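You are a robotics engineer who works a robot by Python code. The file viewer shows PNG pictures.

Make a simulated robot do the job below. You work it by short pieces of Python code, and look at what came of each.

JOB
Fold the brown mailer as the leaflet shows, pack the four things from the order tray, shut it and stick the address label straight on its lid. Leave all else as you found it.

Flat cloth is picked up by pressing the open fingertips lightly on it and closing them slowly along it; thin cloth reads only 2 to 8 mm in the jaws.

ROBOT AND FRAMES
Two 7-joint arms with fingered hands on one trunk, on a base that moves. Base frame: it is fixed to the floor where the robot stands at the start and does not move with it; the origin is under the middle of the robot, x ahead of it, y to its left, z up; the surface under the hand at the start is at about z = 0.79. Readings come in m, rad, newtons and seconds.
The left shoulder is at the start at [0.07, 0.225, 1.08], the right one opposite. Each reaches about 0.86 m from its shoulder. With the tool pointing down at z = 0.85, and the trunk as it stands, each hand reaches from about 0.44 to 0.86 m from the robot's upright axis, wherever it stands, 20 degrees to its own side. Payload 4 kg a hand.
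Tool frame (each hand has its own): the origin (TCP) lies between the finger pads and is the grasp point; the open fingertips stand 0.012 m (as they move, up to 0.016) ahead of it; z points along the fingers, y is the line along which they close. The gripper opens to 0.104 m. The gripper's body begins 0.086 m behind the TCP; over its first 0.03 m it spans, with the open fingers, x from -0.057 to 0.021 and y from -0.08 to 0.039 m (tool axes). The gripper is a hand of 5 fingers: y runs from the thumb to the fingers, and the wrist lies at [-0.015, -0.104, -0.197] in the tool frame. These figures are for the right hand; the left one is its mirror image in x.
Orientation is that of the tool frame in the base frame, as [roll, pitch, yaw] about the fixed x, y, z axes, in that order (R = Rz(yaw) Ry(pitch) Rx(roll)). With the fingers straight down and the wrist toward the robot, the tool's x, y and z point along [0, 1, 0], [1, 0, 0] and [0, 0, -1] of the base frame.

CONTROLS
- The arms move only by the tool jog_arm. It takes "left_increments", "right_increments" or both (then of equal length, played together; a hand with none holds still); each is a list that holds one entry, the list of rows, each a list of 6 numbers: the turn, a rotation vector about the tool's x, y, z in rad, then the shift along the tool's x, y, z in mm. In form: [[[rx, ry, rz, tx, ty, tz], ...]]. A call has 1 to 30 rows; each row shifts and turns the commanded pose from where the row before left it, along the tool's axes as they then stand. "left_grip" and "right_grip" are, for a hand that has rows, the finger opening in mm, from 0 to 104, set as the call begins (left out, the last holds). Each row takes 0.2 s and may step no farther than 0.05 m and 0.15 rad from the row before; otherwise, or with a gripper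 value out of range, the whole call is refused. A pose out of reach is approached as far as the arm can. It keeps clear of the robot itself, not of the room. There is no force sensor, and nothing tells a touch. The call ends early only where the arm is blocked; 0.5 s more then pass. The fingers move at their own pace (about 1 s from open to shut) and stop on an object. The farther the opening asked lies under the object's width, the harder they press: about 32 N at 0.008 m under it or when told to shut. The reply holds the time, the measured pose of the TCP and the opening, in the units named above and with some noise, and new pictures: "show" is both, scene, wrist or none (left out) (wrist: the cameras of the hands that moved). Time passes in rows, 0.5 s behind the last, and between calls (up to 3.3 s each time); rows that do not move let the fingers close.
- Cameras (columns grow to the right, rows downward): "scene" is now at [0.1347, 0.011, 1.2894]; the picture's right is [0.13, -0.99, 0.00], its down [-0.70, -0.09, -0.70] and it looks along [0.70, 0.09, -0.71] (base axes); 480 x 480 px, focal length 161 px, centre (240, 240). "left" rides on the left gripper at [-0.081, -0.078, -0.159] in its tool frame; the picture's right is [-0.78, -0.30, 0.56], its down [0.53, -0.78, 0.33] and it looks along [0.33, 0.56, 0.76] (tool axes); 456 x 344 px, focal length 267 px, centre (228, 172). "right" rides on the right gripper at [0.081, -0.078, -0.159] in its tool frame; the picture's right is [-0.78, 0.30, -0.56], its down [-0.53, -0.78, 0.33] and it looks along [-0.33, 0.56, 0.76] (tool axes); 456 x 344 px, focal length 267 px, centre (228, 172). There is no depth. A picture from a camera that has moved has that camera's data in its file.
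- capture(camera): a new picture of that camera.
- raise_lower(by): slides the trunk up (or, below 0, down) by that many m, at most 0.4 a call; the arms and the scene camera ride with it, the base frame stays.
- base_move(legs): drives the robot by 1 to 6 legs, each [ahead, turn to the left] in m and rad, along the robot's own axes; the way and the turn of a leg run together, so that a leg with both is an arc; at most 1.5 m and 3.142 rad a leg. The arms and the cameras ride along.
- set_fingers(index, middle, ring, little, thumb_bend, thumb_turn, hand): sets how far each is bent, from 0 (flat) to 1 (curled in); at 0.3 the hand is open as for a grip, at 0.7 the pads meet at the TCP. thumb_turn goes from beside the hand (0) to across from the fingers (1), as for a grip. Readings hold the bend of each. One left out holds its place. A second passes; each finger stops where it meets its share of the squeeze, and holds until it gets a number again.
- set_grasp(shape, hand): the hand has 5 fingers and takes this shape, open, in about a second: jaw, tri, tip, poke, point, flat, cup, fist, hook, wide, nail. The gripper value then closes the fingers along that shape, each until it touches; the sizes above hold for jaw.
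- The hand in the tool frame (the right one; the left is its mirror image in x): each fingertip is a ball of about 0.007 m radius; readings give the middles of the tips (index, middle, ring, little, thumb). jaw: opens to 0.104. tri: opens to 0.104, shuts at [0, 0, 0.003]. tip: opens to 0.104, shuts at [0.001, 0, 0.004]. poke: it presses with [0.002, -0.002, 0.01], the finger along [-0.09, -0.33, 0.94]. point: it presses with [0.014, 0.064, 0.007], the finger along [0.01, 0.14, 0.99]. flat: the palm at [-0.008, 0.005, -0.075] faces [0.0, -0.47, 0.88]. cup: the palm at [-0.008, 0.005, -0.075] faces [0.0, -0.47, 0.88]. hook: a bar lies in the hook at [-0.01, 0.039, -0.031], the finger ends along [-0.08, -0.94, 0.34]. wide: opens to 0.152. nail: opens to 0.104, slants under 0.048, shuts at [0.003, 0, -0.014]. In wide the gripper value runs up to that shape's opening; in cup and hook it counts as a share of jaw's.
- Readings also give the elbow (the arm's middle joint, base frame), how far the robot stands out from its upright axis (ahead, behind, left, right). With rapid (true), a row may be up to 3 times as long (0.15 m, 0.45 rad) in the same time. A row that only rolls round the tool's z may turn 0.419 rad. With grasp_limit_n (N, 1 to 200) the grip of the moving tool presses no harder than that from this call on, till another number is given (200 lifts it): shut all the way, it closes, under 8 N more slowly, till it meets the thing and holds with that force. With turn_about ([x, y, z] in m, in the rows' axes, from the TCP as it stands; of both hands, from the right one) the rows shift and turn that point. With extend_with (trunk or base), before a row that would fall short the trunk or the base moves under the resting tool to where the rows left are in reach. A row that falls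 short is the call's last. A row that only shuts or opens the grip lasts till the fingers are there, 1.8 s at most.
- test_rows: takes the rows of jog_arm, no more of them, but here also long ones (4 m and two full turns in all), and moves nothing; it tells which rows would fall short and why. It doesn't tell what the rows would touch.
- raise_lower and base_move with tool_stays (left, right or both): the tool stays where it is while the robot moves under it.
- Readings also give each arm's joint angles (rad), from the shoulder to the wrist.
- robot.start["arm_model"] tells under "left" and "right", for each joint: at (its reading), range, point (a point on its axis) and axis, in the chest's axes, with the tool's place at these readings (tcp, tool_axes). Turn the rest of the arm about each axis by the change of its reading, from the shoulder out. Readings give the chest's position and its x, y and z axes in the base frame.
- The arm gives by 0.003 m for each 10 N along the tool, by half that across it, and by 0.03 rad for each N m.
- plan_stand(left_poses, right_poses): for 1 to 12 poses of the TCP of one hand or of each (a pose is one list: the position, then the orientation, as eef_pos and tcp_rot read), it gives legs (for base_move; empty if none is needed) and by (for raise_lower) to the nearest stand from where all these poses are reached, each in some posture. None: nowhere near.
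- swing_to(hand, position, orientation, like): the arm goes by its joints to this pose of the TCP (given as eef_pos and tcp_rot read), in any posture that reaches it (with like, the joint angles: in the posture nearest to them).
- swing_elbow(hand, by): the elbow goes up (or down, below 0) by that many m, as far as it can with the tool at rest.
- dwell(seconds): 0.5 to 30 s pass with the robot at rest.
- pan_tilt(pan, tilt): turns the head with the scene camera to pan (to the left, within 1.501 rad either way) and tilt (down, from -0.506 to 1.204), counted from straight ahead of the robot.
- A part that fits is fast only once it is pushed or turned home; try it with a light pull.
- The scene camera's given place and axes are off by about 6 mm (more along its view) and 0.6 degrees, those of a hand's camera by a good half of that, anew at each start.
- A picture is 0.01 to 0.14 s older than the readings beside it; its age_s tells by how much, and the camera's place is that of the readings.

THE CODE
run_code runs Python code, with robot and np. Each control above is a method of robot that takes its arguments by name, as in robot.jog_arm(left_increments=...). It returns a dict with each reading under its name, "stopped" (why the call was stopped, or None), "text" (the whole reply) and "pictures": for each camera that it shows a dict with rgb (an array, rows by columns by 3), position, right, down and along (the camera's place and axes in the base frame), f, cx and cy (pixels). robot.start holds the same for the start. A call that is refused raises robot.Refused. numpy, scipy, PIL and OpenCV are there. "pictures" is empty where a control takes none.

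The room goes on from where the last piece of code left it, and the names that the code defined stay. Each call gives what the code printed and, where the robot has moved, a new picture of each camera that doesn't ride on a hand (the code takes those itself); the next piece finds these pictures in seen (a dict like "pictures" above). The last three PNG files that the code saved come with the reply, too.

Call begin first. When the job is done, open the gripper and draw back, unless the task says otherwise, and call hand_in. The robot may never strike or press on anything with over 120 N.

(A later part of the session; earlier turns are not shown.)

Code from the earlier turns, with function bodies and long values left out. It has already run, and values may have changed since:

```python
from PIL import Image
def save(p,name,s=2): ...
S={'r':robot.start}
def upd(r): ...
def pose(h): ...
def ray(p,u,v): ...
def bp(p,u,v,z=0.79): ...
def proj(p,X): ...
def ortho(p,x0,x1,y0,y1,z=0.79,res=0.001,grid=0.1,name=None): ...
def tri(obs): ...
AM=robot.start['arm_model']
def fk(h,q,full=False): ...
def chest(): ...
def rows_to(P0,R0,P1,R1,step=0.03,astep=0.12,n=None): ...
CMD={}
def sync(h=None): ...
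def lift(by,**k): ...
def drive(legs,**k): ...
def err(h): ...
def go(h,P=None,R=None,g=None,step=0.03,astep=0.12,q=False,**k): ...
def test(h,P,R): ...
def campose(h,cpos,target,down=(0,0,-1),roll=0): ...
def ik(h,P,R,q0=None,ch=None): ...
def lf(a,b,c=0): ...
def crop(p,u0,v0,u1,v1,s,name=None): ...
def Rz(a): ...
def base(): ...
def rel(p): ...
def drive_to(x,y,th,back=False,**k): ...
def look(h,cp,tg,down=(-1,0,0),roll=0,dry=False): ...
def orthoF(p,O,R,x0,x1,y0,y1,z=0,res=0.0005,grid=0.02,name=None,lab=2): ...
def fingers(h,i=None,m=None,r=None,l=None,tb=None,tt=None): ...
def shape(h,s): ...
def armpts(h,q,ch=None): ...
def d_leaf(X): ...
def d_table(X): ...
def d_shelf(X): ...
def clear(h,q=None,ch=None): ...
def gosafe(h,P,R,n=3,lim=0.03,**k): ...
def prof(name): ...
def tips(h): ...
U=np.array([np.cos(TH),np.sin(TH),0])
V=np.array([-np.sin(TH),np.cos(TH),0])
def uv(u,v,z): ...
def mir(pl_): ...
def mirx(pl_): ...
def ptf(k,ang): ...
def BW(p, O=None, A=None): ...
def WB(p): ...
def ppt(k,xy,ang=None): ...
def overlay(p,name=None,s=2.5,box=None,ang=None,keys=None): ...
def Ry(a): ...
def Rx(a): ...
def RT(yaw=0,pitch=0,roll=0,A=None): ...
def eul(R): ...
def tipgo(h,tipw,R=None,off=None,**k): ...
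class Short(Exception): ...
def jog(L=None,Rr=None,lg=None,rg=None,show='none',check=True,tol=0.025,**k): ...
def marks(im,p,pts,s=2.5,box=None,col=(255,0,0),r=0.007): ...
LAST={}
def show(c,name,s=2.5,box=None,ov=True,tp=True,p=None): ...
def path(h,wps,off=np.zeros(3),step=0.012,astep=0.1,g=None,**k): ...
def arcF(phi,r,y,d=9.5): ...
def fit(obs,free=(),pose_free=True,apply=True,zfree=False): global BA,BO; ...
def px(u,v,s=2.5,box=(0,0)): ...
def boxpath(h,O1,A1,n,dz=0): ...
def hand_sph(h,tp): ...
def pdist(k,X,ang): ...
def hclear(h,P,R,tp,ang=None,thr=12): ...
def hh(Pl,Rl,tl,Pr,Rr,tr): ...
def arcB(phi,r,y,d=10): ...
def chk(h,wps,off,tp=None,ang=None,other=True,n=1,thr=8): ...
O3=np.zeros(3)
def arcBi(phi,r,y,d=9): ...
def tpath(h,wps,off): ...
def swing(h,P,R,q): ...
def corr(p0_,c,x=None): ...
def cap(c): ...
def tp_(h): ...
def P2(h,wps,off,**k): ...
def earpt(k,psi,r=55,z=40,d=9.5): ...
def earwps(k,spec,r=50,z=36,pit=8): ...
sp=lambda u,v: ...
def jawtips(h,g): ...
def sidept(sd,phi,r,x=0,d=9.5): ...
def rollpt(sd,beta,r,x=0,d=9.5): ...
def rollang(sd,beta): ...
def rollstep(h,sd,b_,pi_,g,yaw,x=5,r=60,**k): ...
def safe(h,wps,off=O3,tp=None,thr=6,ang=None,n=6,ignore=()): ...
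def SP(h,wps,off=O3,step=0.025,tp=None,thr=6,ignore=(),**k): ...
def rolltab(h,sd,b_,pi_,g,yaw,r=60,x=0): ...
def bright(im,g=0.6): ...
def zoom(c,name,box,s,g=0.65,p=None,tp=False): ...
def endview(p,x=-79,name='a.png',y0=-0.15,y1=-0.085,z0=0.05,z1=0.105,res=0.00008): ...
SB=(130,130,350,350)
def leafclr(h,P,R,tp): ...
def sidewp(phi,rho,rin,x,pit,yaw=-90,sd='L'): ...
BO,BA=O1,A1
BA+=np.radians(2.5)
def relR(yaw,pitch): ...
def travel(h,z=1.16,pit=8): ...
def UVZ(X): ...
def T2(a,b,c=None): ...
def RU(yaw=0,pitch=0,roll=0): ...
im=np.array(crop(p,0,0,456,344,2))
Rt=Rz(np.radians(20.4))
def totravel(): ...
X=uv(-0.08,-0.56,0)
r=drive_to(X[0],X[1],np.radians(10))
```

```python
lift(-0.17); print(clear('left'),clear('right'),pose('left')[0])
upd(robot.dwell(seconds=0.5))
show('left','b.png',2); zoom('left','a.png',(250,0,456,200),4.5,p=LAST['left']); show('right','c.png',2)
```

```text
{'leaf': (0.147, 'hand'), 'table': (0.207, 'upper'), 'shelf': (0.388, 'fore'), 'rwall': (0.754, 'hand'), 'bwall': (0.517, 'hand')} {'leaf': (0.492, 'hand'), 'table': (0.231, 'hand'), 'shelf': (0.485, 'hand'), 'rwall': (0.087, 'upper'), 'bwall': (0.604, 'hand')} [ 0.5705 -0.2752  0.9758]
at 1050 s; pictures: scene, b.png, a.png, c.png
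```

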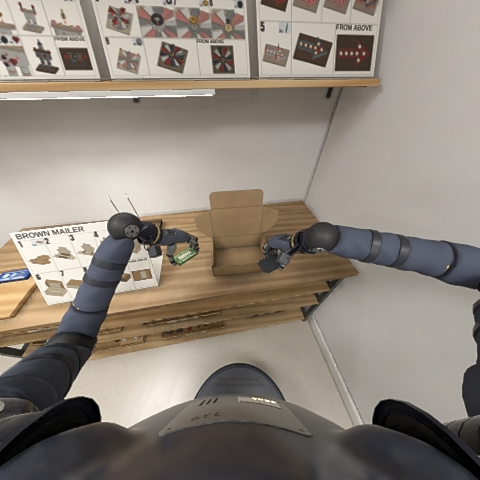

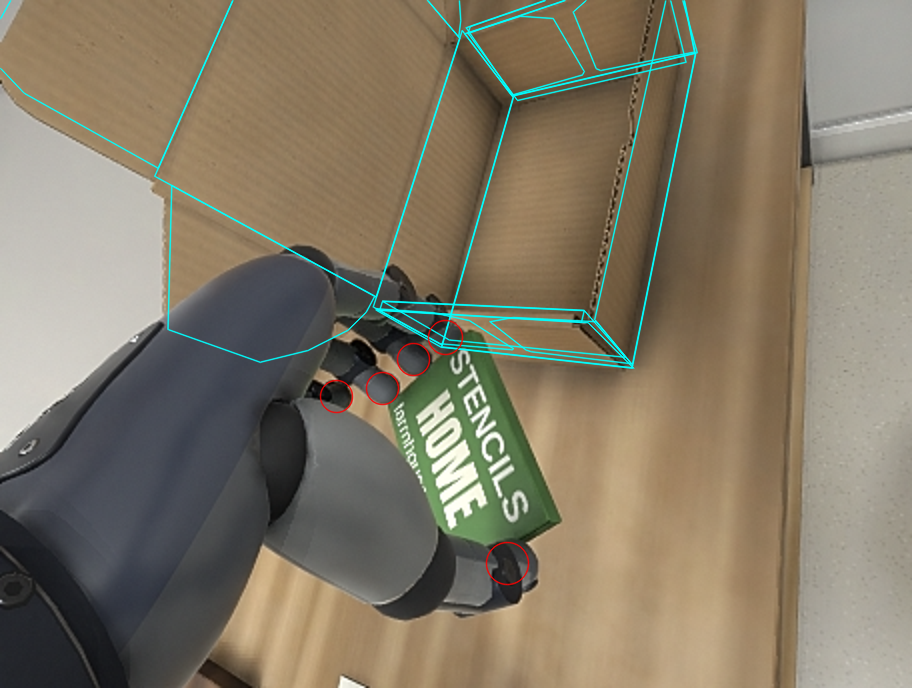

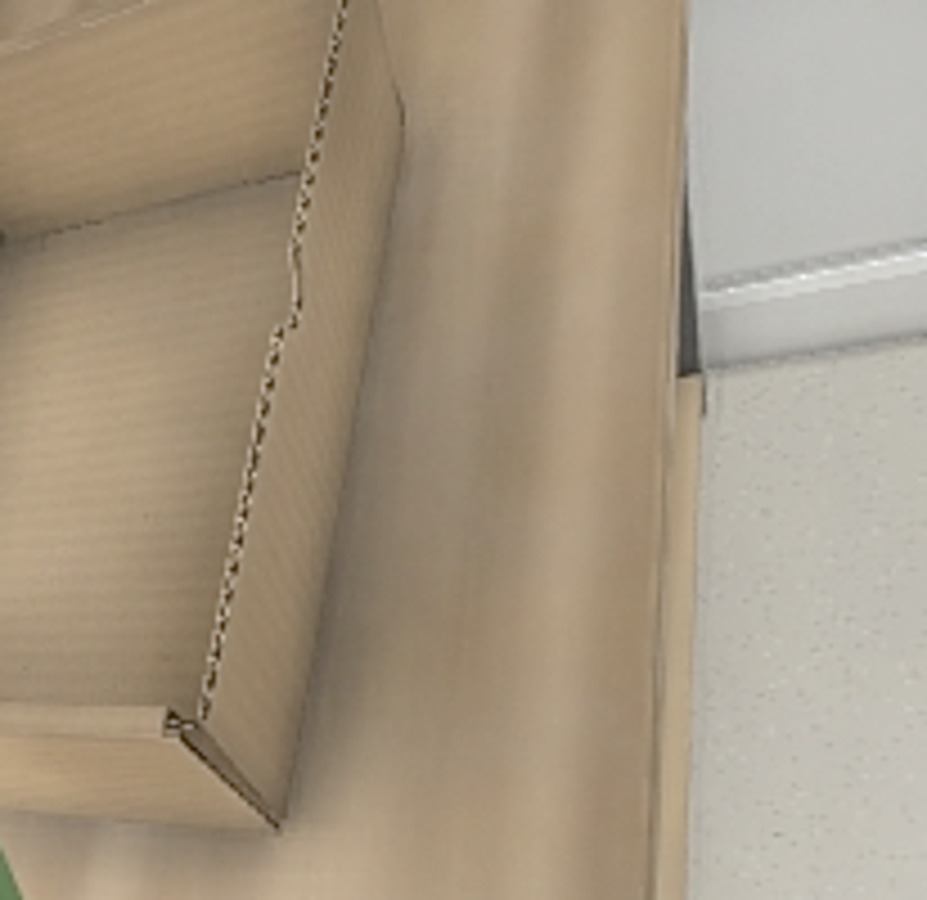

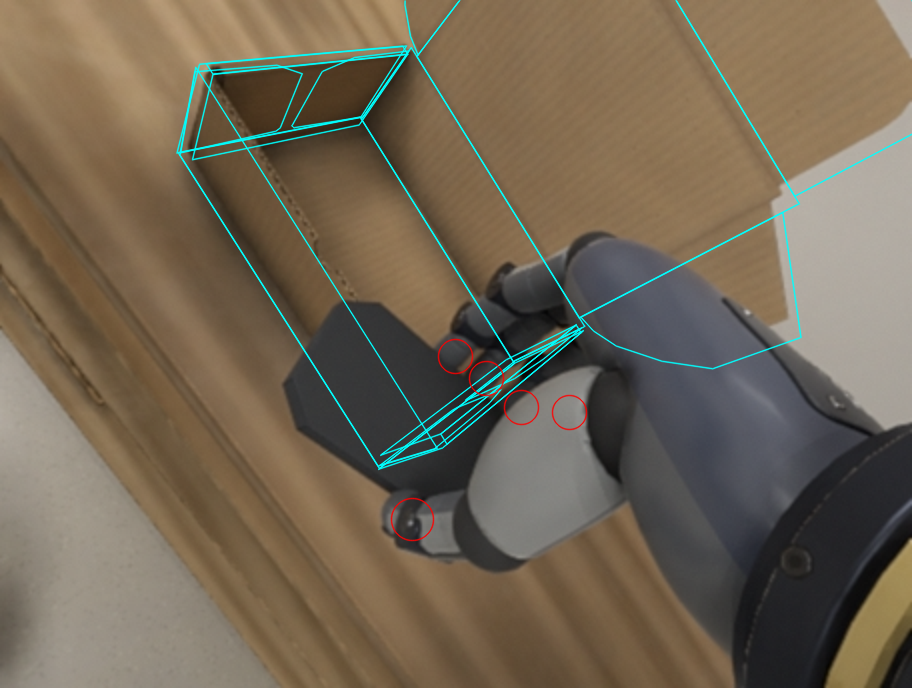

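```python
p=LAST['left']; pr=LAST['right']; B5=(250,0)
obs=[(p,'base',(-84,129,-3),px(280,829,4.5,B5)),(p,'base',(-84,-129,-3),px(405,128,4.5,B5)),(p,'F',(-165.5,126),px(203,718,4.5,B5)),(p,'F',((-165.5,-126),(-165.5,126)),px(342,5,4.5,B5)),
     (p,'base',((-80,-121),(80,-121)),px(300,172,4.5,B5)),(p,'base',(81,-121),px(503,105,2)),(p,'lid',(326,118),px(150,186,2)),(pr,'lid',(326,-118),px(783,190,2))]
fit(obs,free=('F','lid')); print(BO@U,BO@V,np.degrees(BA))
show('left','b.png',2,p=p); show('right','c.png',2,p=pr)
w=[(BW([-30,-40,165]),RT(5,0)),(BW([12,-32,130]),RT(-2,0)),(BW([12,-32,14]),RT(-2,-1))]
chk('right',w,O3,jawtips('right',66),thr=20); print(tpath('right',w,O3))
for X,R in w: print(clear('right',ik('right',X,R)[0])['rwall'])
```

```text
shift [7.7 6.7 1.8 0. ] {'F': np.float64(84.7), 'lid': np.float64(1.4)} res [ 1.5  1.8  0.4  1.4  0.   1.2 -0.1 -0.  -1.9  2.4  1.7 -0.3  5.5  0.8]
0.5222277039878093 -0.673203569867708 17.450534304033294
0 [-30. -40. 165.] {}   
1 [ 12. -32. 130.] {'lid': (13, 'mid')}   
2 [ 12. -32.  14.] {'base': (3, 'mid'), 'B': (8, 'mid'), 'table': (6, 'mid')}   
every row is in reach
(0.186, 'upper')
(0.224, 'upper')
(0.252, 'upper')
at 1050 s; pictures: scene, b.png, c.png
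```

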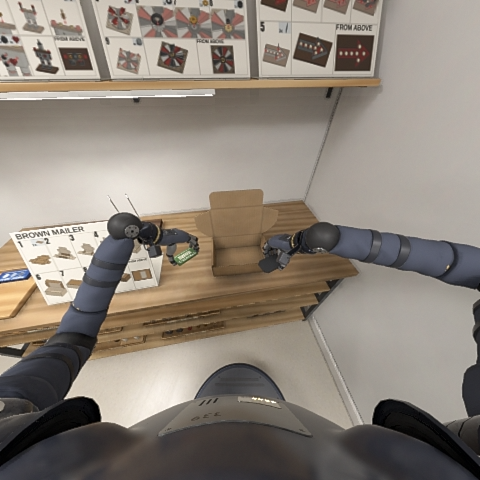

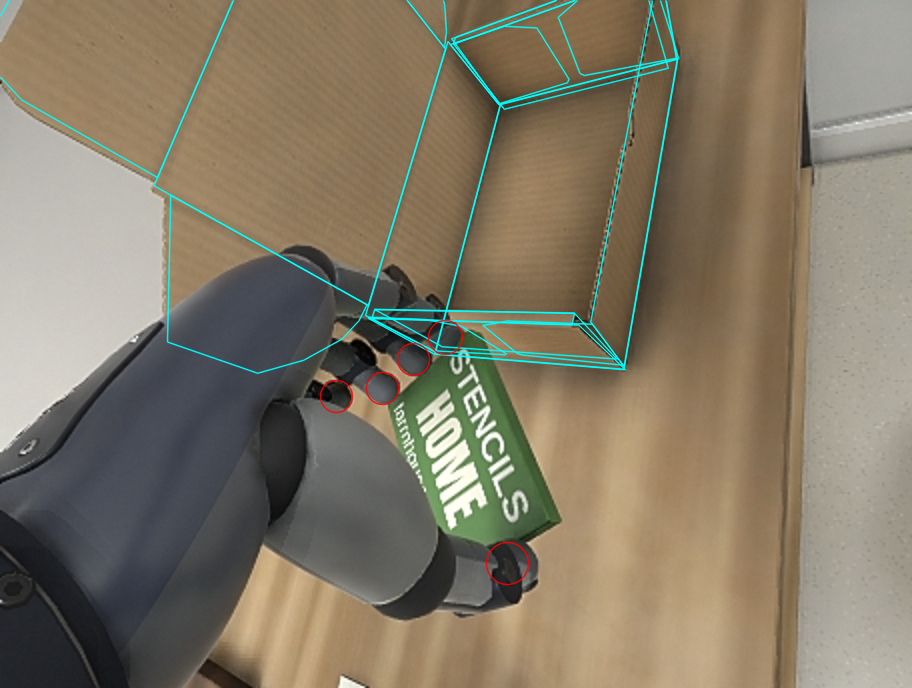

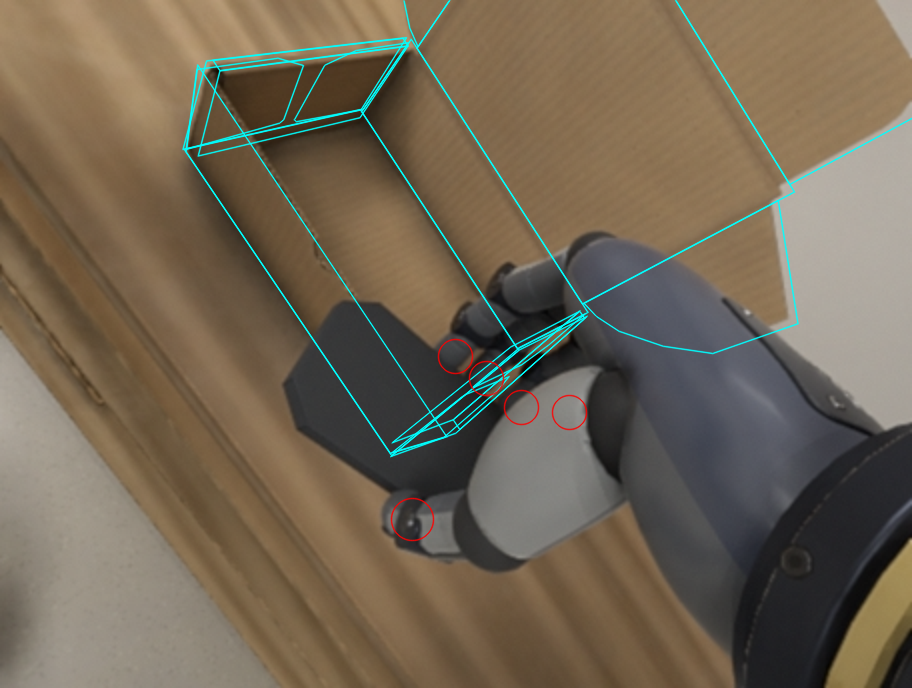

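```python
SP('right',[(BW([-40,-45,165]),RT(8,0)),(BW([5,-30,130]),RT(0,0)),(BW([5,-30,30]),RT(0,-1))],O3,step=0.02)
go('right',BW([5,-30,10]),step=0.005)
show('left','a.png',2); show('right','b.png',2)
go('right',g=68); upd(robot.dwell(seconds=0.5))
SP('right',[(BW([3,-30,30]),None)],O3,step=0.006,thr=-5)
SP('right',[(BW([0,-30,130]),None),(BW([-90,-110,180]),RT(25,0))],O3,step=0.025)
show('right','c.png',2)
```

```text
right at [ 0.7377 -0.4729  0.8087] err [-0.2  3.2  5.7] [ 0.3 -1.   0.2] w 0.0471
right at [ 0.738  -0.4738  0.8039] err [0.1 2.3 0.9] [ 0.  -0.3  0.2] w 0.0682
at 1062 s; pictures: scene, a.png, b.png, c.png
```

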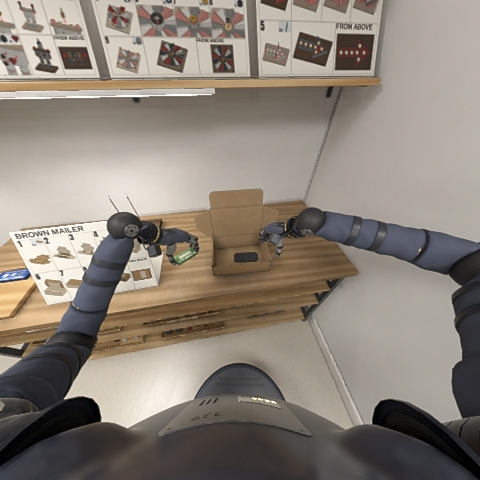

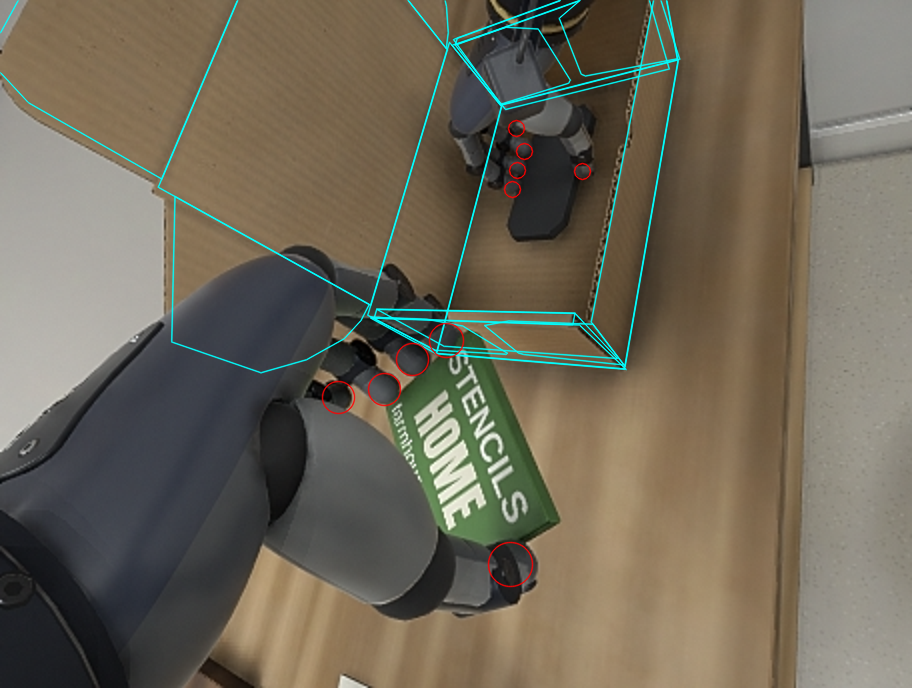

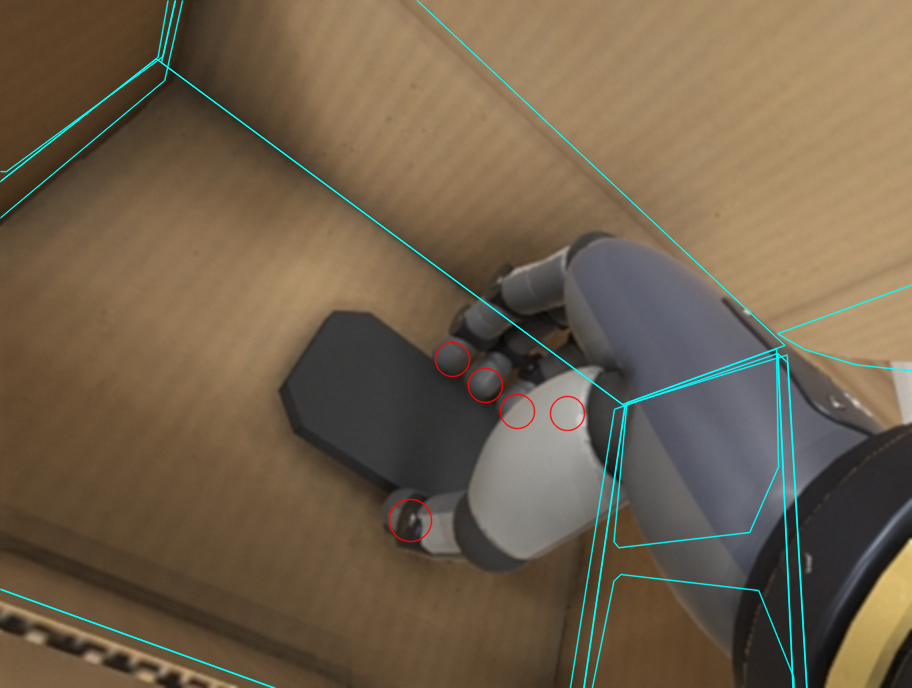

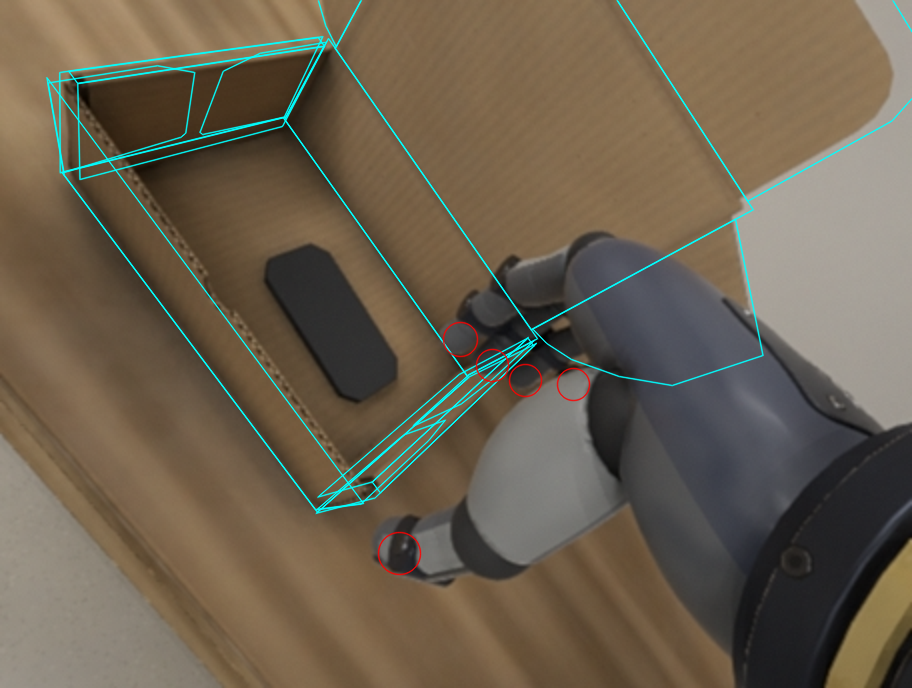

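```python
tpg=jawtips('left',90)
for yaw,X in [(-90,[0,-28,21]),(-75,[0,-28,21]),(0,[0,55,13]),(-20,[0,55,13])]:
    w=[(BW([-40,110,175]),RT(min(yaw,-55),0)),(BW([X[0],X[1],140]),RT(yaw,0)),(BW(X),RT(yaw,-1))]
    print(yaw,tpath('left',w,O3)); q=None
    for P,R in w:
        q,e1,e2=ik('left',P,R,q); print('  ',np.round(q,2),round(e1,3),min(clear('left',q).items(),key=lambda x:x[1][0]),clear('left',q)['leaf'],hclear('left',P,R,tpg,thr=12),hh(P,R,tpg,*pose('right'),tp_('right')))
```

```text
-90 every row is in reach
   [ 0.79  0.3  -0.42  1.47 -2.01  1.69  2.31] 0.0 ('leaf', (0.146, 'fore')) (0.146, 'fore') {} (117, 'mid', 'idx')
   [ 0.97 -0.01 -0.56  0.99 -2.16  1.46  2.23] 0.0 ('table', (0.188, 'hand')) (0.213, 'fore') {} (26, 'idx', 'mid')
   [ 0.9  -0.07 -0.58  0.7  -2.17  1.23  2.  ] 0.0 ('table', (0.069, 'hand')) (0.211, 'fore') {'base': (9, 'mid')} (72, 'palm', 'idx')
-75 every row is in reach
   [ 0.73  0.32 -0.42  1.6  -2.13  1.61  2.57] 0.0 ('leaf', (0.16, 'fore')) (0.16, 'fore') {} (125, 'mid', 'idx')
   [ 0.89  0.02 -0.57  1.16 -2.29  1.39  2.54] 0.0 ('table', (0.188, 'hand')) (0.213, 'fore') {} (32, 'idx', 'mid')
   [ 0.8  -0.02 -0.61  0.91 -2.3   1.15  2.36] 0.0 ('table', (0.069, 'hand')) (0.209, 'fore') {'base': (9, 'mid')} (74, 'palm', 'idx')
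0 left hand would fall short: row 2, 3, 4 (row 2: joint 5, 7 at its end (1 is at the shoulder); short by 0.01 m and 0.14 rad; another posture of the arm reaches the last pose; with extend_with the robot looks for a place from which the rows are in reach)
   [ 0.67  0.33 -0.43  1.75 -2.35  1.56  2.93] 0.0 ('table', (0.18, 'upper')) (0.184, 'fore') {} (133, 'idx', 'idx')
   [ 0.48 -0.13 -0.    1.63 -2.86  1.41  3.  ] 0.032 ('table', (0.168, 'hand')) (0.177, 'fore') {} (34, 'cam', 'palm')
   [ 0.36 -0.12 -0.02  1.38 -2.86  1.06  3.  ] 0.026 ('table', (0.041, 'hand')) (0.161, 'fore') {'base': (1, 'mid'), 'L1': (10, 'lit'), 'L2': (9, 'lit'), 'table': (4, 'mid')} (24, 'cam', 'idx')
-20 left hand would fall short: row 3, 4 (row 3: joint 5, 7 at its end (1 is at the shoulder); short by 0.034 m and 0.279 rad; another posture of the arm reaches the last pose; with extend_with the robot looks for a place from which the rows are in reach)
   [ 0.67  0.33 -0.43  1.75 -2.35  1.56  2.93] 0.0 ('table', (0.18, 'upper')) (0.184, 'fore') {} (133, 'idx', 'idx')
   [ 0.57 -0.07 -0.16  1.58 -2.86  1.49  3.  ] 0.015 ('table', (0.178, 'upper')) (0.207, 'fore') {} (67, 'cam', 'palm')
   [ 0.45 -0.04 -0.22  1.34 -2.86  1.15  3.  ] 0.012 ('table', (0.055, 'hand')) (0.187, 'fore') {'base': (1, 'mid'), 'table': (4, 'mid')} (64, 'cam', 'idx')
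at 1062 s; pictures: scene
```

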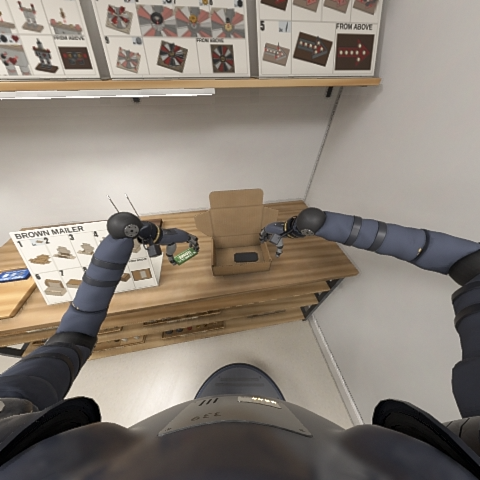

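```python
SP('right',[(BW([-120,-150,190]),RT(35,0))],O3,step=0.03); print(clear('right')['rwall'])
SP('left',[(BW([-30,100,175]),RT(-90,0)),(BW([1,-32,135]),RT(-90,0)),(BW([1,-32,40]),RT(-90,-1))],O3,step=0.02)
show('left','a.png',2)
go('left',BW([1,-32,20]),step=0.004)
go('left',g=96); upd(robot.dwell(seconds=0.5))
SP('left',[(BW([0,-30,45]),None)],O3,step=0.006,thr=-5)
SP('left',[(BW([-5,-20,140]),None),(BW([-60,110,220]),RT(-70,0))],O3,step=0.025)
show('left','b.png',2);show('right','c.png',2)
```

```text
(0.078, 'upper')
left at [ 0.7368 -0.4781  0.8167] err [2.1 1.1 3.7] [-0.3 -0.2  0.1] w 0.0738
left at [ 0.7354 -0.4783  0.8145] err [0.7 0.9 1.5] [-0.2  0.   0.1] w 0.0957
at 1075 s; pictures: scene, a.png, b.png, c.png
```

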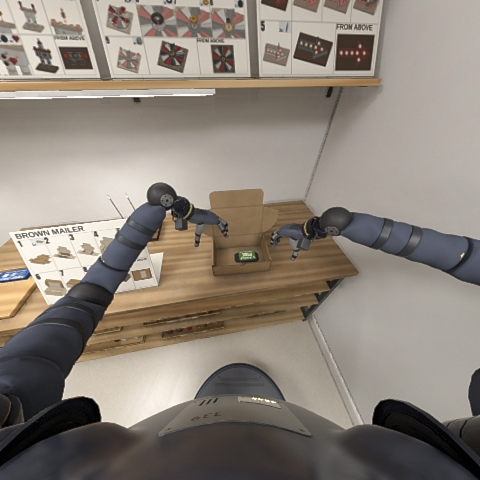

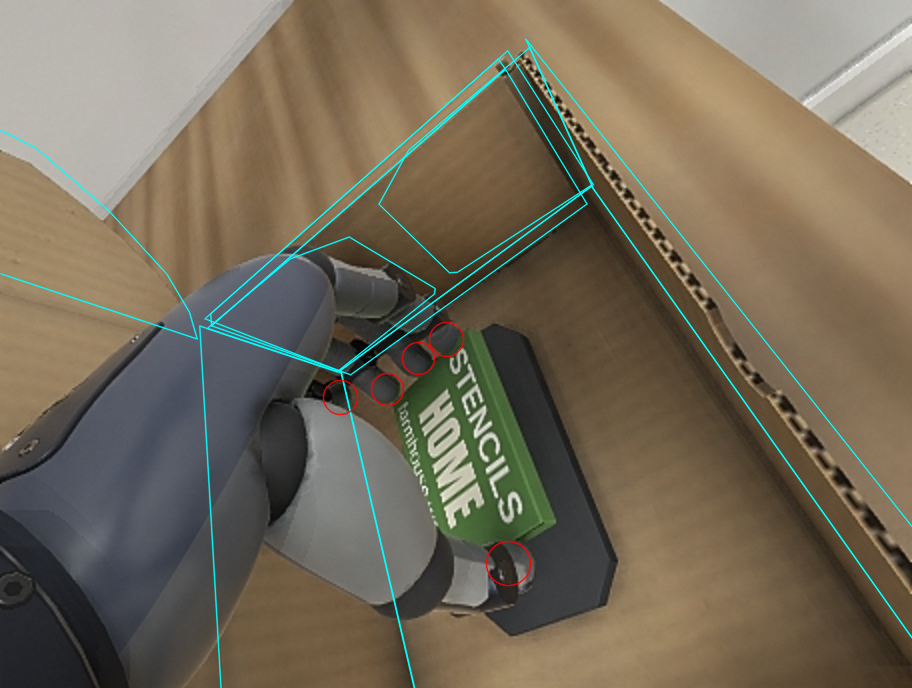

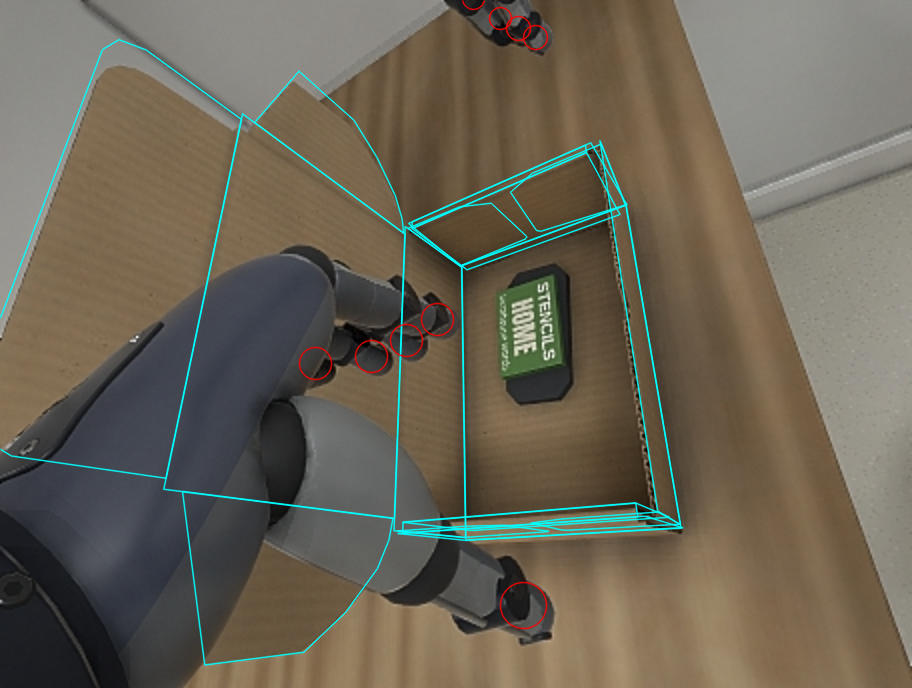

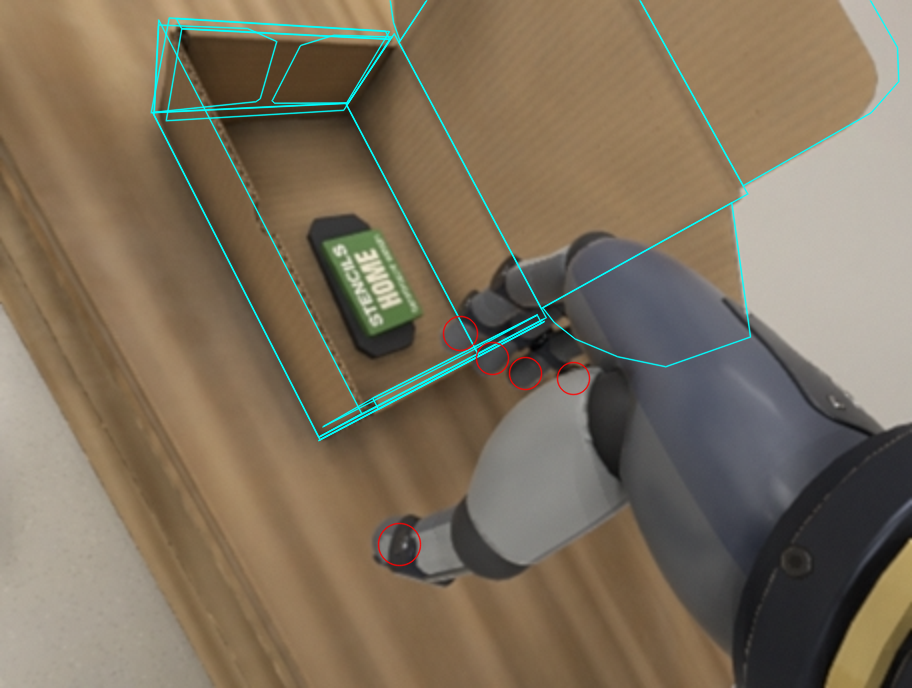

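```python
SP('left',[(rel([0.50,0.20,1.0]),relR(-55,0))],O3,step=0.03)
SP('right',[(rel([0.50,-0.12,0.99]),relR(35,0))],O3,step=0.03)
lift(1.41-S['r']['chest position'][2]); print(clear('left'),clear('right'),S['r']['stands out'])
X=uv(-0.09,0.36,0)
r=drive_to(X[0],X[1],np.radians(20.4)); print(r.get('stopped'))
P,R=rel([0.46,0.28,1.17]),relR(-30,5)
q,e1,e2=ik('left',P,R,q0=[1.4,0.8,-1.5,2.0,1.0,-1.0,0.8]); print(q,e1,e2,clear('left',q))
swing('left',P,R,q)
```

```text
{'leaf': (0.231, 'hand'), 'table': (0.398, 'upper'), 'shelf': (0.308, 'hand'), 'rwall': (0.753, 'hand'), 'bwall': (0.509, 'hand')} {'leaf': (0.526, 'hand'), 'table': (0.419, 'hand'), 'shelf': (0.382, 'hand'), 'rwall': (0.092, 'upper'), 'bwall': (0.584, 'hand')} [0.578, 0.27, 0.528, 0.536]
base [-0.1859, 0.3043, 0.352]
None
[ 1.3551  1.4585 -1.5381  2.2117  1.2055 -0.7347  0.3551] 4.936973919444661e-06 4.0136526954883195e-05 {'leaf': (0.549, 'hand'), 'table': (0.423, 'hand'), 'shelf': (0.375, 'hand'), 'rwall': (1.745, 'upper'), 'bwall': (0.579, 'hand')}
[1.255, 1.454, -1.435, 2.211, 1.197, -0.744, 0.356] {'leaf': (0.55, 'hand'), 'table': (0.423, 'hand'), 'shelf': (0.377, 'hand'), 'rwall': (1.745, 'upper'), 'bwall': (0.58, 'hand')}
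at 1098 s; pictures: scene
```

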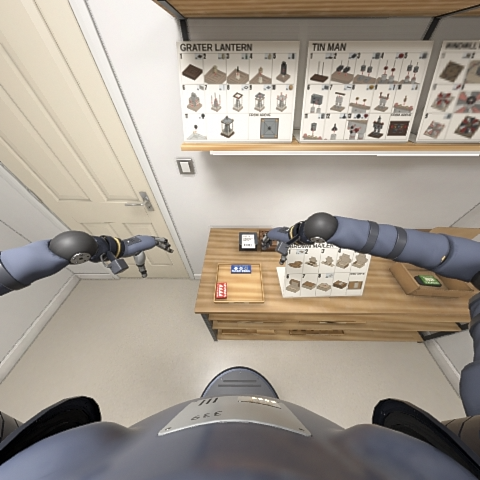

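```python
lift(-0.17); print(clear('right'))
go('left',g=84,q=True,grasp_limit_n=200)
SP('left',[(uv(0.50,0.46,0.97),RU(-25,0)),(uv(0.575,0.35,0.90),RU(0,0))],O3,step=0.03); upd(robot.dwell(seconds=0.5))
p=cap('left'); pB1=p
im=np.array(crop(p,0,0,456,344,2)); Image.fromarray(im).save('a.png')
orthoF(p,np.array([0,0,0.8095]),Rt,0.50,0.68,0.22,0.46,res=0.0003,grid=0.02,name='b.png',lab=1)
print(hh(*pose('left'),tp_('left'),*pose('right'),tp_('right')))
```

```text
{'leaf': (0.125, 'hand'), 'table': (0.25, 'hand'), 'shelf': (0.415, 'hand'), 'rwall': (1.049, 'upper'), 'bwall': (0.533, 'hand')}
Traceback (most recent call last):
  File "code186", line 3, in <module>
    SP('left',[(uv(0.50,0.46,0.97),RU(-25,0)),(uv(0.575,0.35,0.90),RU(0,0))],O3,step=0.03); upd(robot.dwell(seconds=0.5))
    ~~^^^^^^^^^^^^^^^^^^^^^^^^^^^^^^^^^^^^^^^^^^^^^^^^^^^^^^^^^^^^^^^^^^^^^^^^^^^^^^^^^^^^
  File "code86", line 16, in SP
    safe(h,wps,off,tp,thr,ignore=ignore); return P2(h,wps,off,step=step,**k)
    ~~~~^^^^^^^^^^^^^^^^^^^^^^^^^^^^^^^^
  File "code86", line 13, in safe
    if c or d[0]<15: raise Short('leg %d s=%.2f %s %s'%(i,s,c,d))
                     ^^^^^^^^^^^^^^^^^^^^^^^^^^^^^^^^^^^^^^^^^^^^
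Short: leg 1 s=0.80 {} (8, 'cam', 'idx')
at 1102 s; pictures: scene
```

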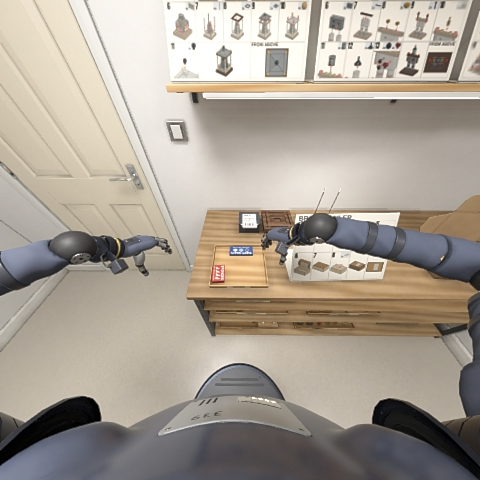

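```python
RPARK=(uv(0.33,0.10,0.96),RU(35,0))
q,e1,e2=ik('right',*RPARK); print(q,e1,clear('right',q))
SP('right',[RPARK],O3,step=0.03)
SP('left',[(uv(0.50,0.46,0.97),RU(-25,0)),(uv(0.575,0.35,0.90),RU(0,0))],O3,step=0.03); upd(robot.dwell(seconds=0.5))
p=cap('left'); pB1=p
im=np.array(crop(p,0,0,456,344,2)); Image.fromarray(im).save('a.png')
orthoF(p,np.array([0,0,0.8095]),Rt,0.50,0.68,0.22,0.46,res=0.0003,grid=0.02,name='b.png',lab=1)
print(S['r']['left_joint angles'])
```

```text
[ 1.2979  1.4616 -1.6332  2.3523  1.0422 -0.7529  0.4457] 3.703823504311086e-06 {'leaf': (0.18, 'hand'), 'table': (0.218, 'hand'), 'shelf': (0.518, 'hand'), 'rwall': (0.97, 'upper'), 'bwall': (0.634, 'hand')}
[1.227, 0.218, -1.503, 1.302, 0.642, -1.208, 1.227]
at 1109 s; pictures: scene, a.png, b.png
```

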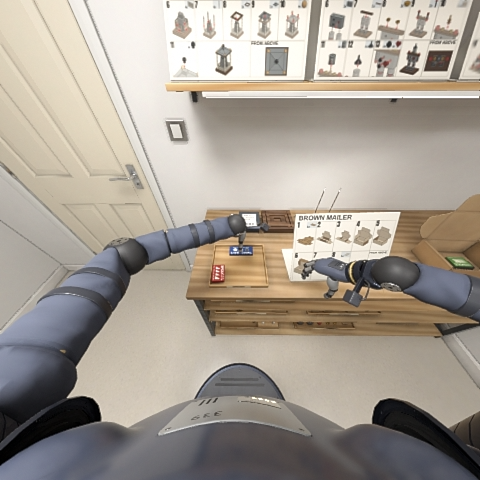

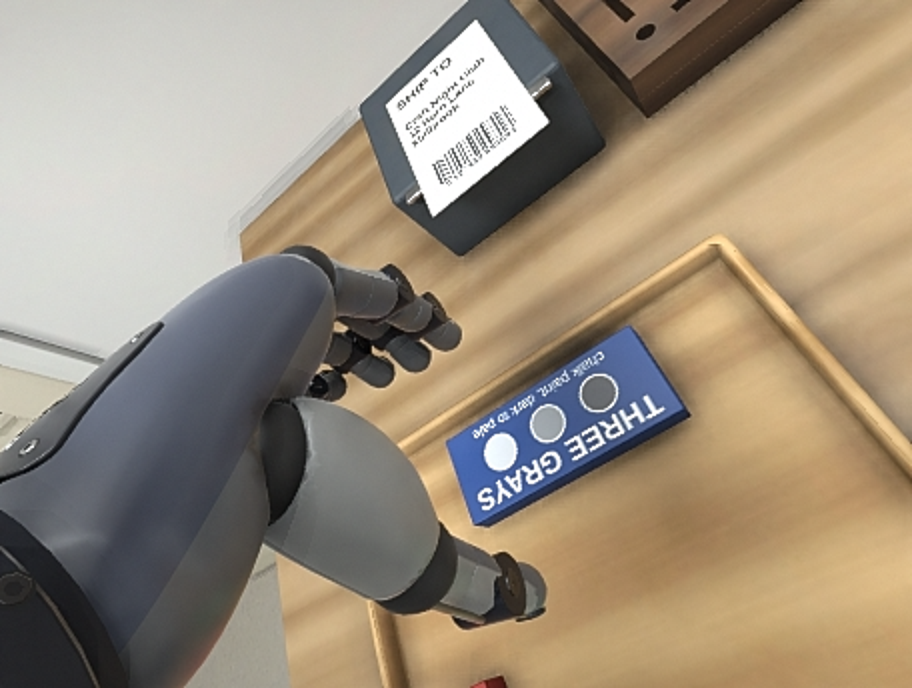

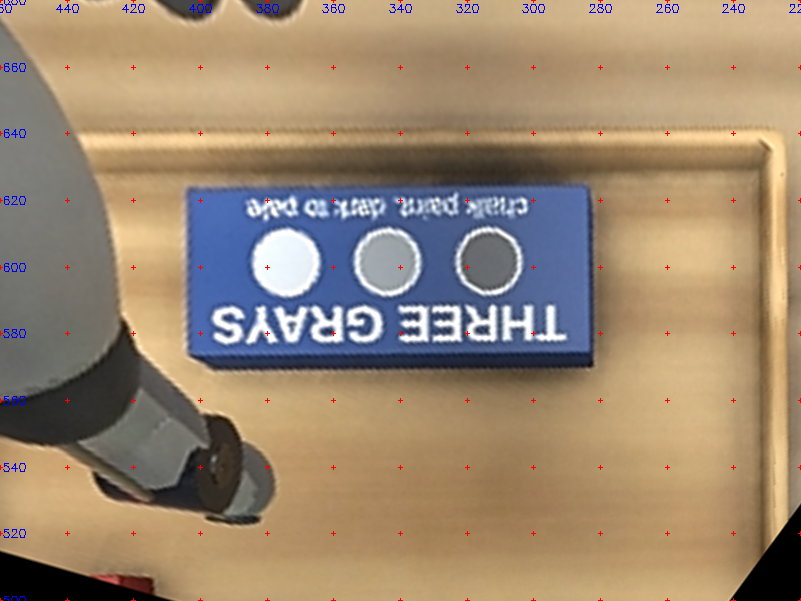

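```python
tp=tp_('left'); off=np.array([0,tp[1][1],tp[1][2]]); print(tp)
P2('left',[(uv(0.628,0.340,0.825),RU(0,-2))],off,step=0.015)
P2('left',[(uv(0.628,0.340,0.813),RU(0,-2))],off,step=0.004); print(UVZ(tips('left')),err('left'))
P2('left',[(uv(0.615,0.340,0.811),RU(0,-2)),(uv(0.603,0.340,0.808),RU(0,-1))],off,step=0.004); print(UVZ(tips('left')),err('left'))
show('left','a.png',2,ov=False)
orthoF(LAST['left'],np.array([0,0,0.8095]),Rt,0.50,0.68,0.22,0.46,res=0.0003,grid=0.02,name='b.png',lab=1);
```

```text
[[-0.006   0.0489  0.0038]
 [ 0.0114  0.0493  0.0043]
 [ 0.0284  0.0499 -0.0002]
 [ 0.0415  0.0474 -0.0136]
 [-0.0002 -0.0507  0.0032]]
[[627.1 331.8 812.2]
 [627.5 349.2 811.8]
 [628.2 366.1 816.4]
 [626.2 379.2 830. ]
 [527.6 337.4 816.4]] (array([ 0.3, -2.4, -1.2]), array([0.3, 0.2, 0.1]))
[[603.1 332.3 807.1]
 [603.4 349.7 806.7]
 [604.1 366.7 811.2]
 [601.8 379.8 824.7]
 [503.5 337.9 809.5]] (array([ 1.1, -1.5, -1.4]), array([0.2, 0.1, 0.1]))
at 1113 s; pictures: scene, a.png, b.png
```

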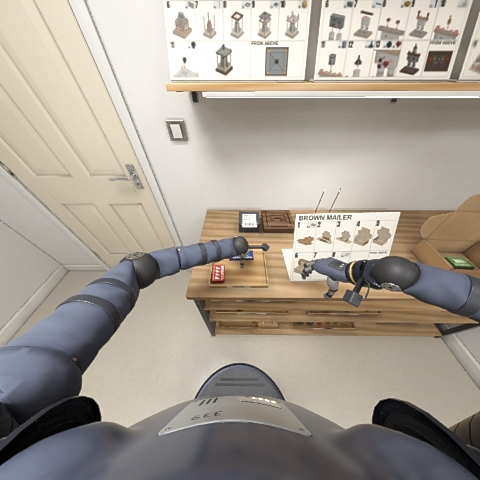

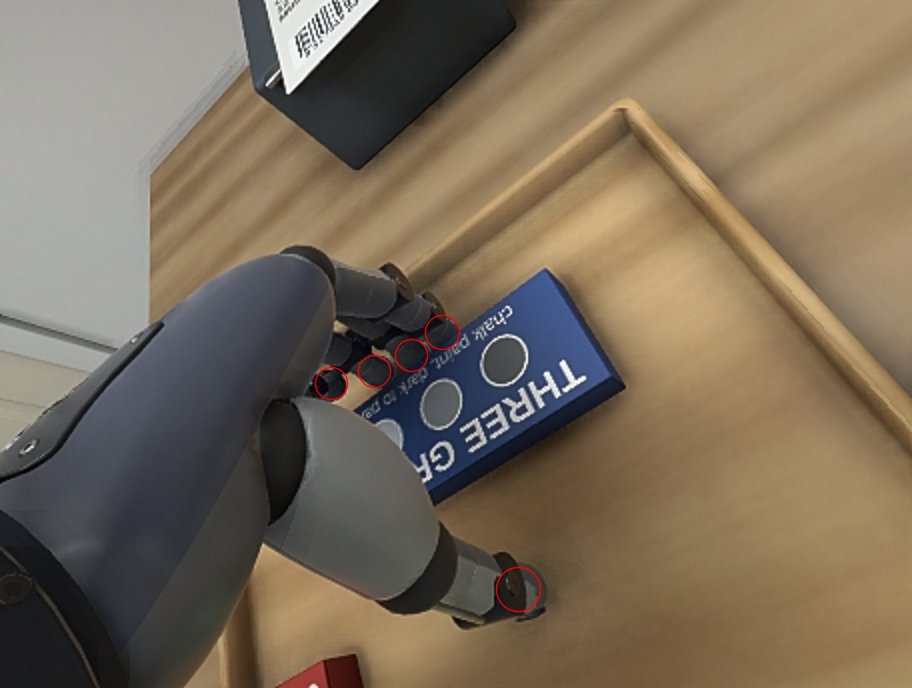

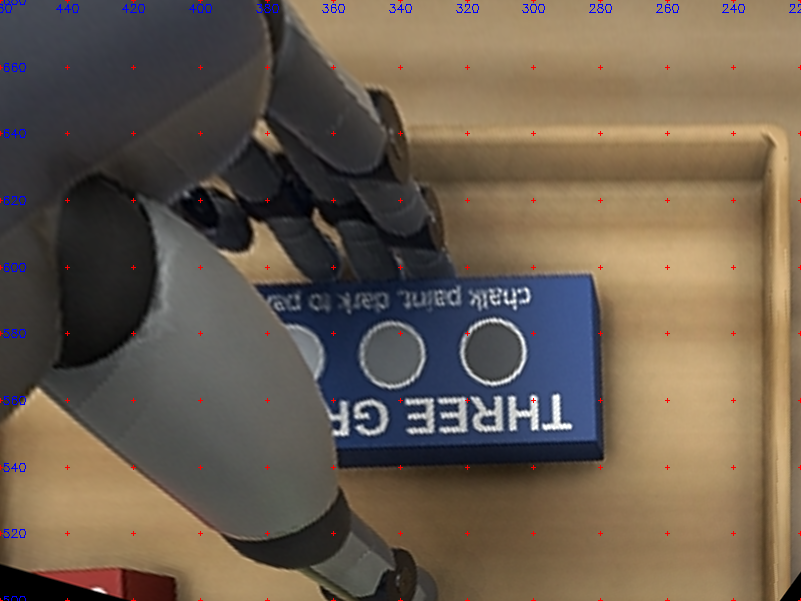

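```python
go('left',uv(0.570,0.341,0.8075),RU(1,-1),g=68,step=0.005)
jog(L=[[0,0,0,0,0,0]]*3,lg=0,grasp_limit_n=12); upd(robot.dwell(seconds=0.8))
print(UVZ(tips('left')),S['r']['left_gripper_width'])
go('left',CMD['left'][0]+[0,0,0.05],step=0.008); show('left','a.png',2,ov=False)
SP('left',[(uv(0.54,0.58,0.95),RU(-55,0))],O3,step=0.025); upd(robot.dwell(seconds=0.5))
p=cap('left'); pR1=p; Image.fromarray(np.array(crop(p,0,0,456,344,2))).save('b.png')
orthoF(p,np.array([0,0,0.815]),Rt,0.38,0.54,0.36,0.54,res=0.00025,grid=0.02,name='c.png',lab=1); print(S['r']['left_gripper_width'],S['r']['left_joint angles'])
```

```text
left at [0.4171 0.5143 0.8072] err [ 1.7 -4.  -0.3] [ 0.3 -0.3 -0.2] w 0.0628
[[603.  332.  802.7]
 [602.6 349.2 801.2]
 [601.5 366.1 806.4]
 [598.2 379.9 818.2]
 [543.2 336.8 804.3]] 0.0445
left at [0.4155 0.516  0.8556] err [ 0.1 -2.3 -1.9] [ 0.1  0.2 -0.3] w 0.0435
0.0429 [1.281, 0.874, -1.421, 1.426, 1.716, -0.897, -0.543]
at 1122 s; pictures: scene, a.png, b.png, c.png
```

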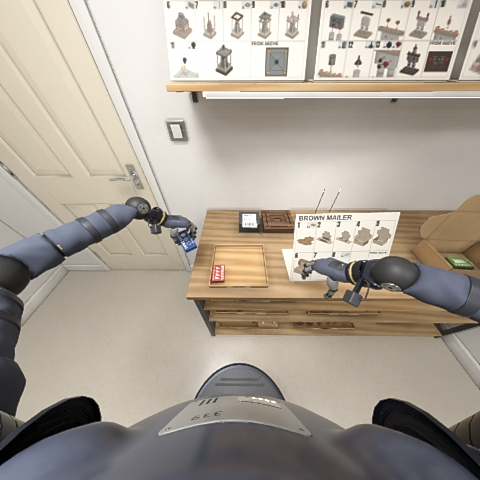

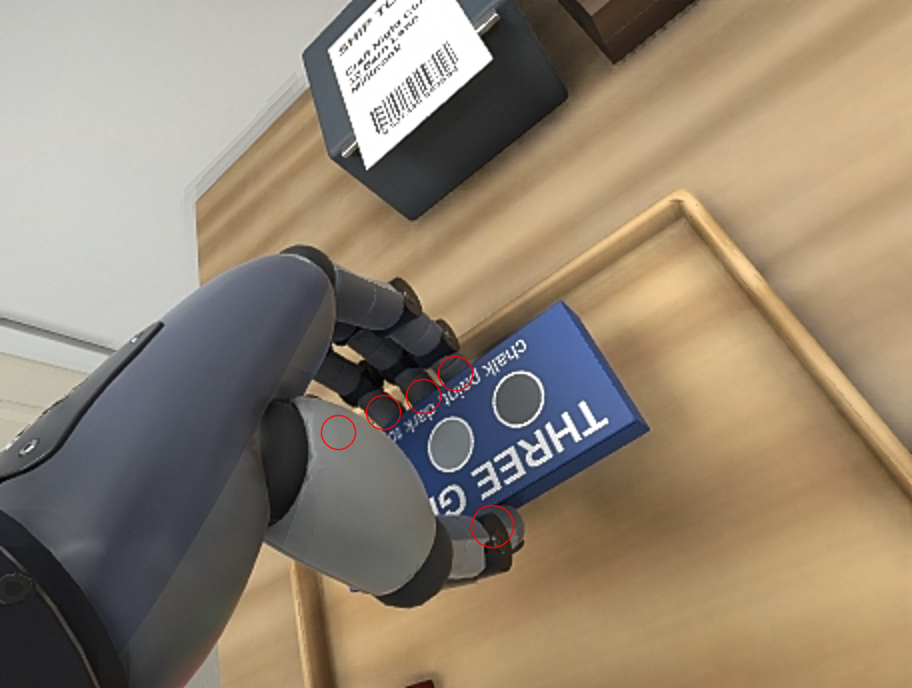

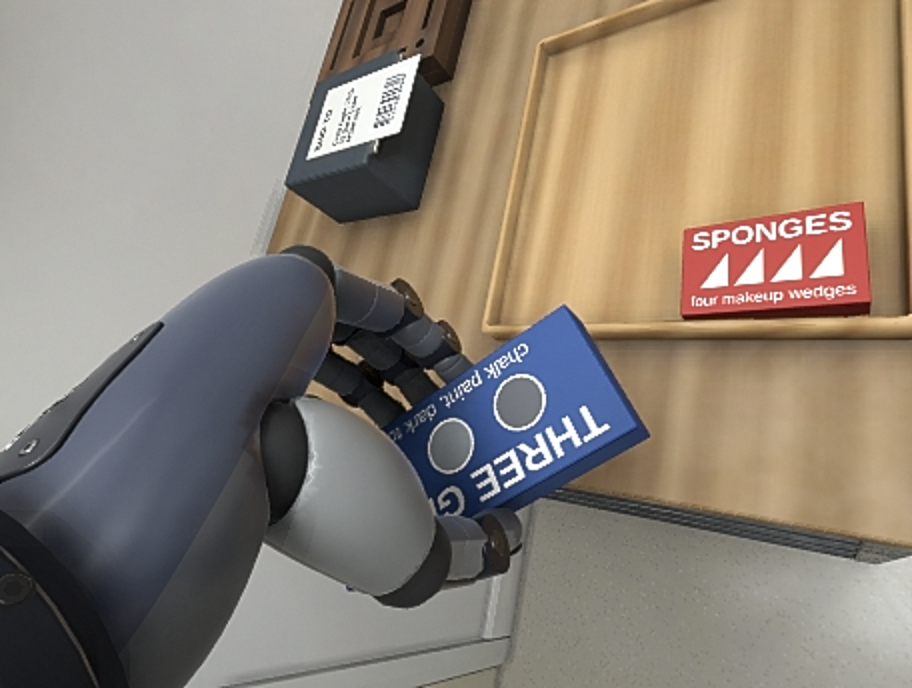

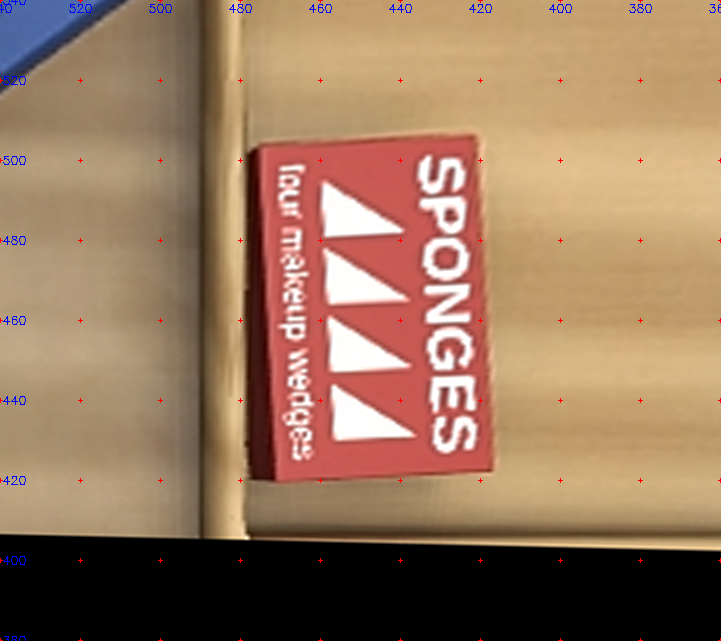

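```python
SP('left',[(uv(0.60,0.53,0.96),RU(-50,0))],O3,step=0.025)
go('right',g=95,q=True,grasp_limit_n=200)
w=[(uv(0.42,0.33,0.93),RU(15,0)),(uv(0.467,0.448,0.87),RU(3,0)),(uv(0.467,0.448,0.835),RU(3,-1))]
chk('right',w,O3); SP('right',w,O3,step=0.025); upd(robot.dwell(seconds=0.5))
print(UVZ(tips('right')),err('right'))
show('left','a.png',2,ov=False); show('right','b.png',2,ov=False)
```

```text
0 [-154.  997.  137.] {}   
1 [-113. 1117.   77.] {}   
2 [-113. 1117.   42.] {}   
[[520.  456.3 828.3]
 [520.6 439.4 829.3]
 [522.6 423.7 833.4]
 [523.1 407.4 849.3]
 [410.7 445.7 831.5]] (array([-0.8, -0.6, -1.2]), array([ 0.1,  0.1, -0.1]))
at 1129 s; pictures: scene, a.png, b.png
```

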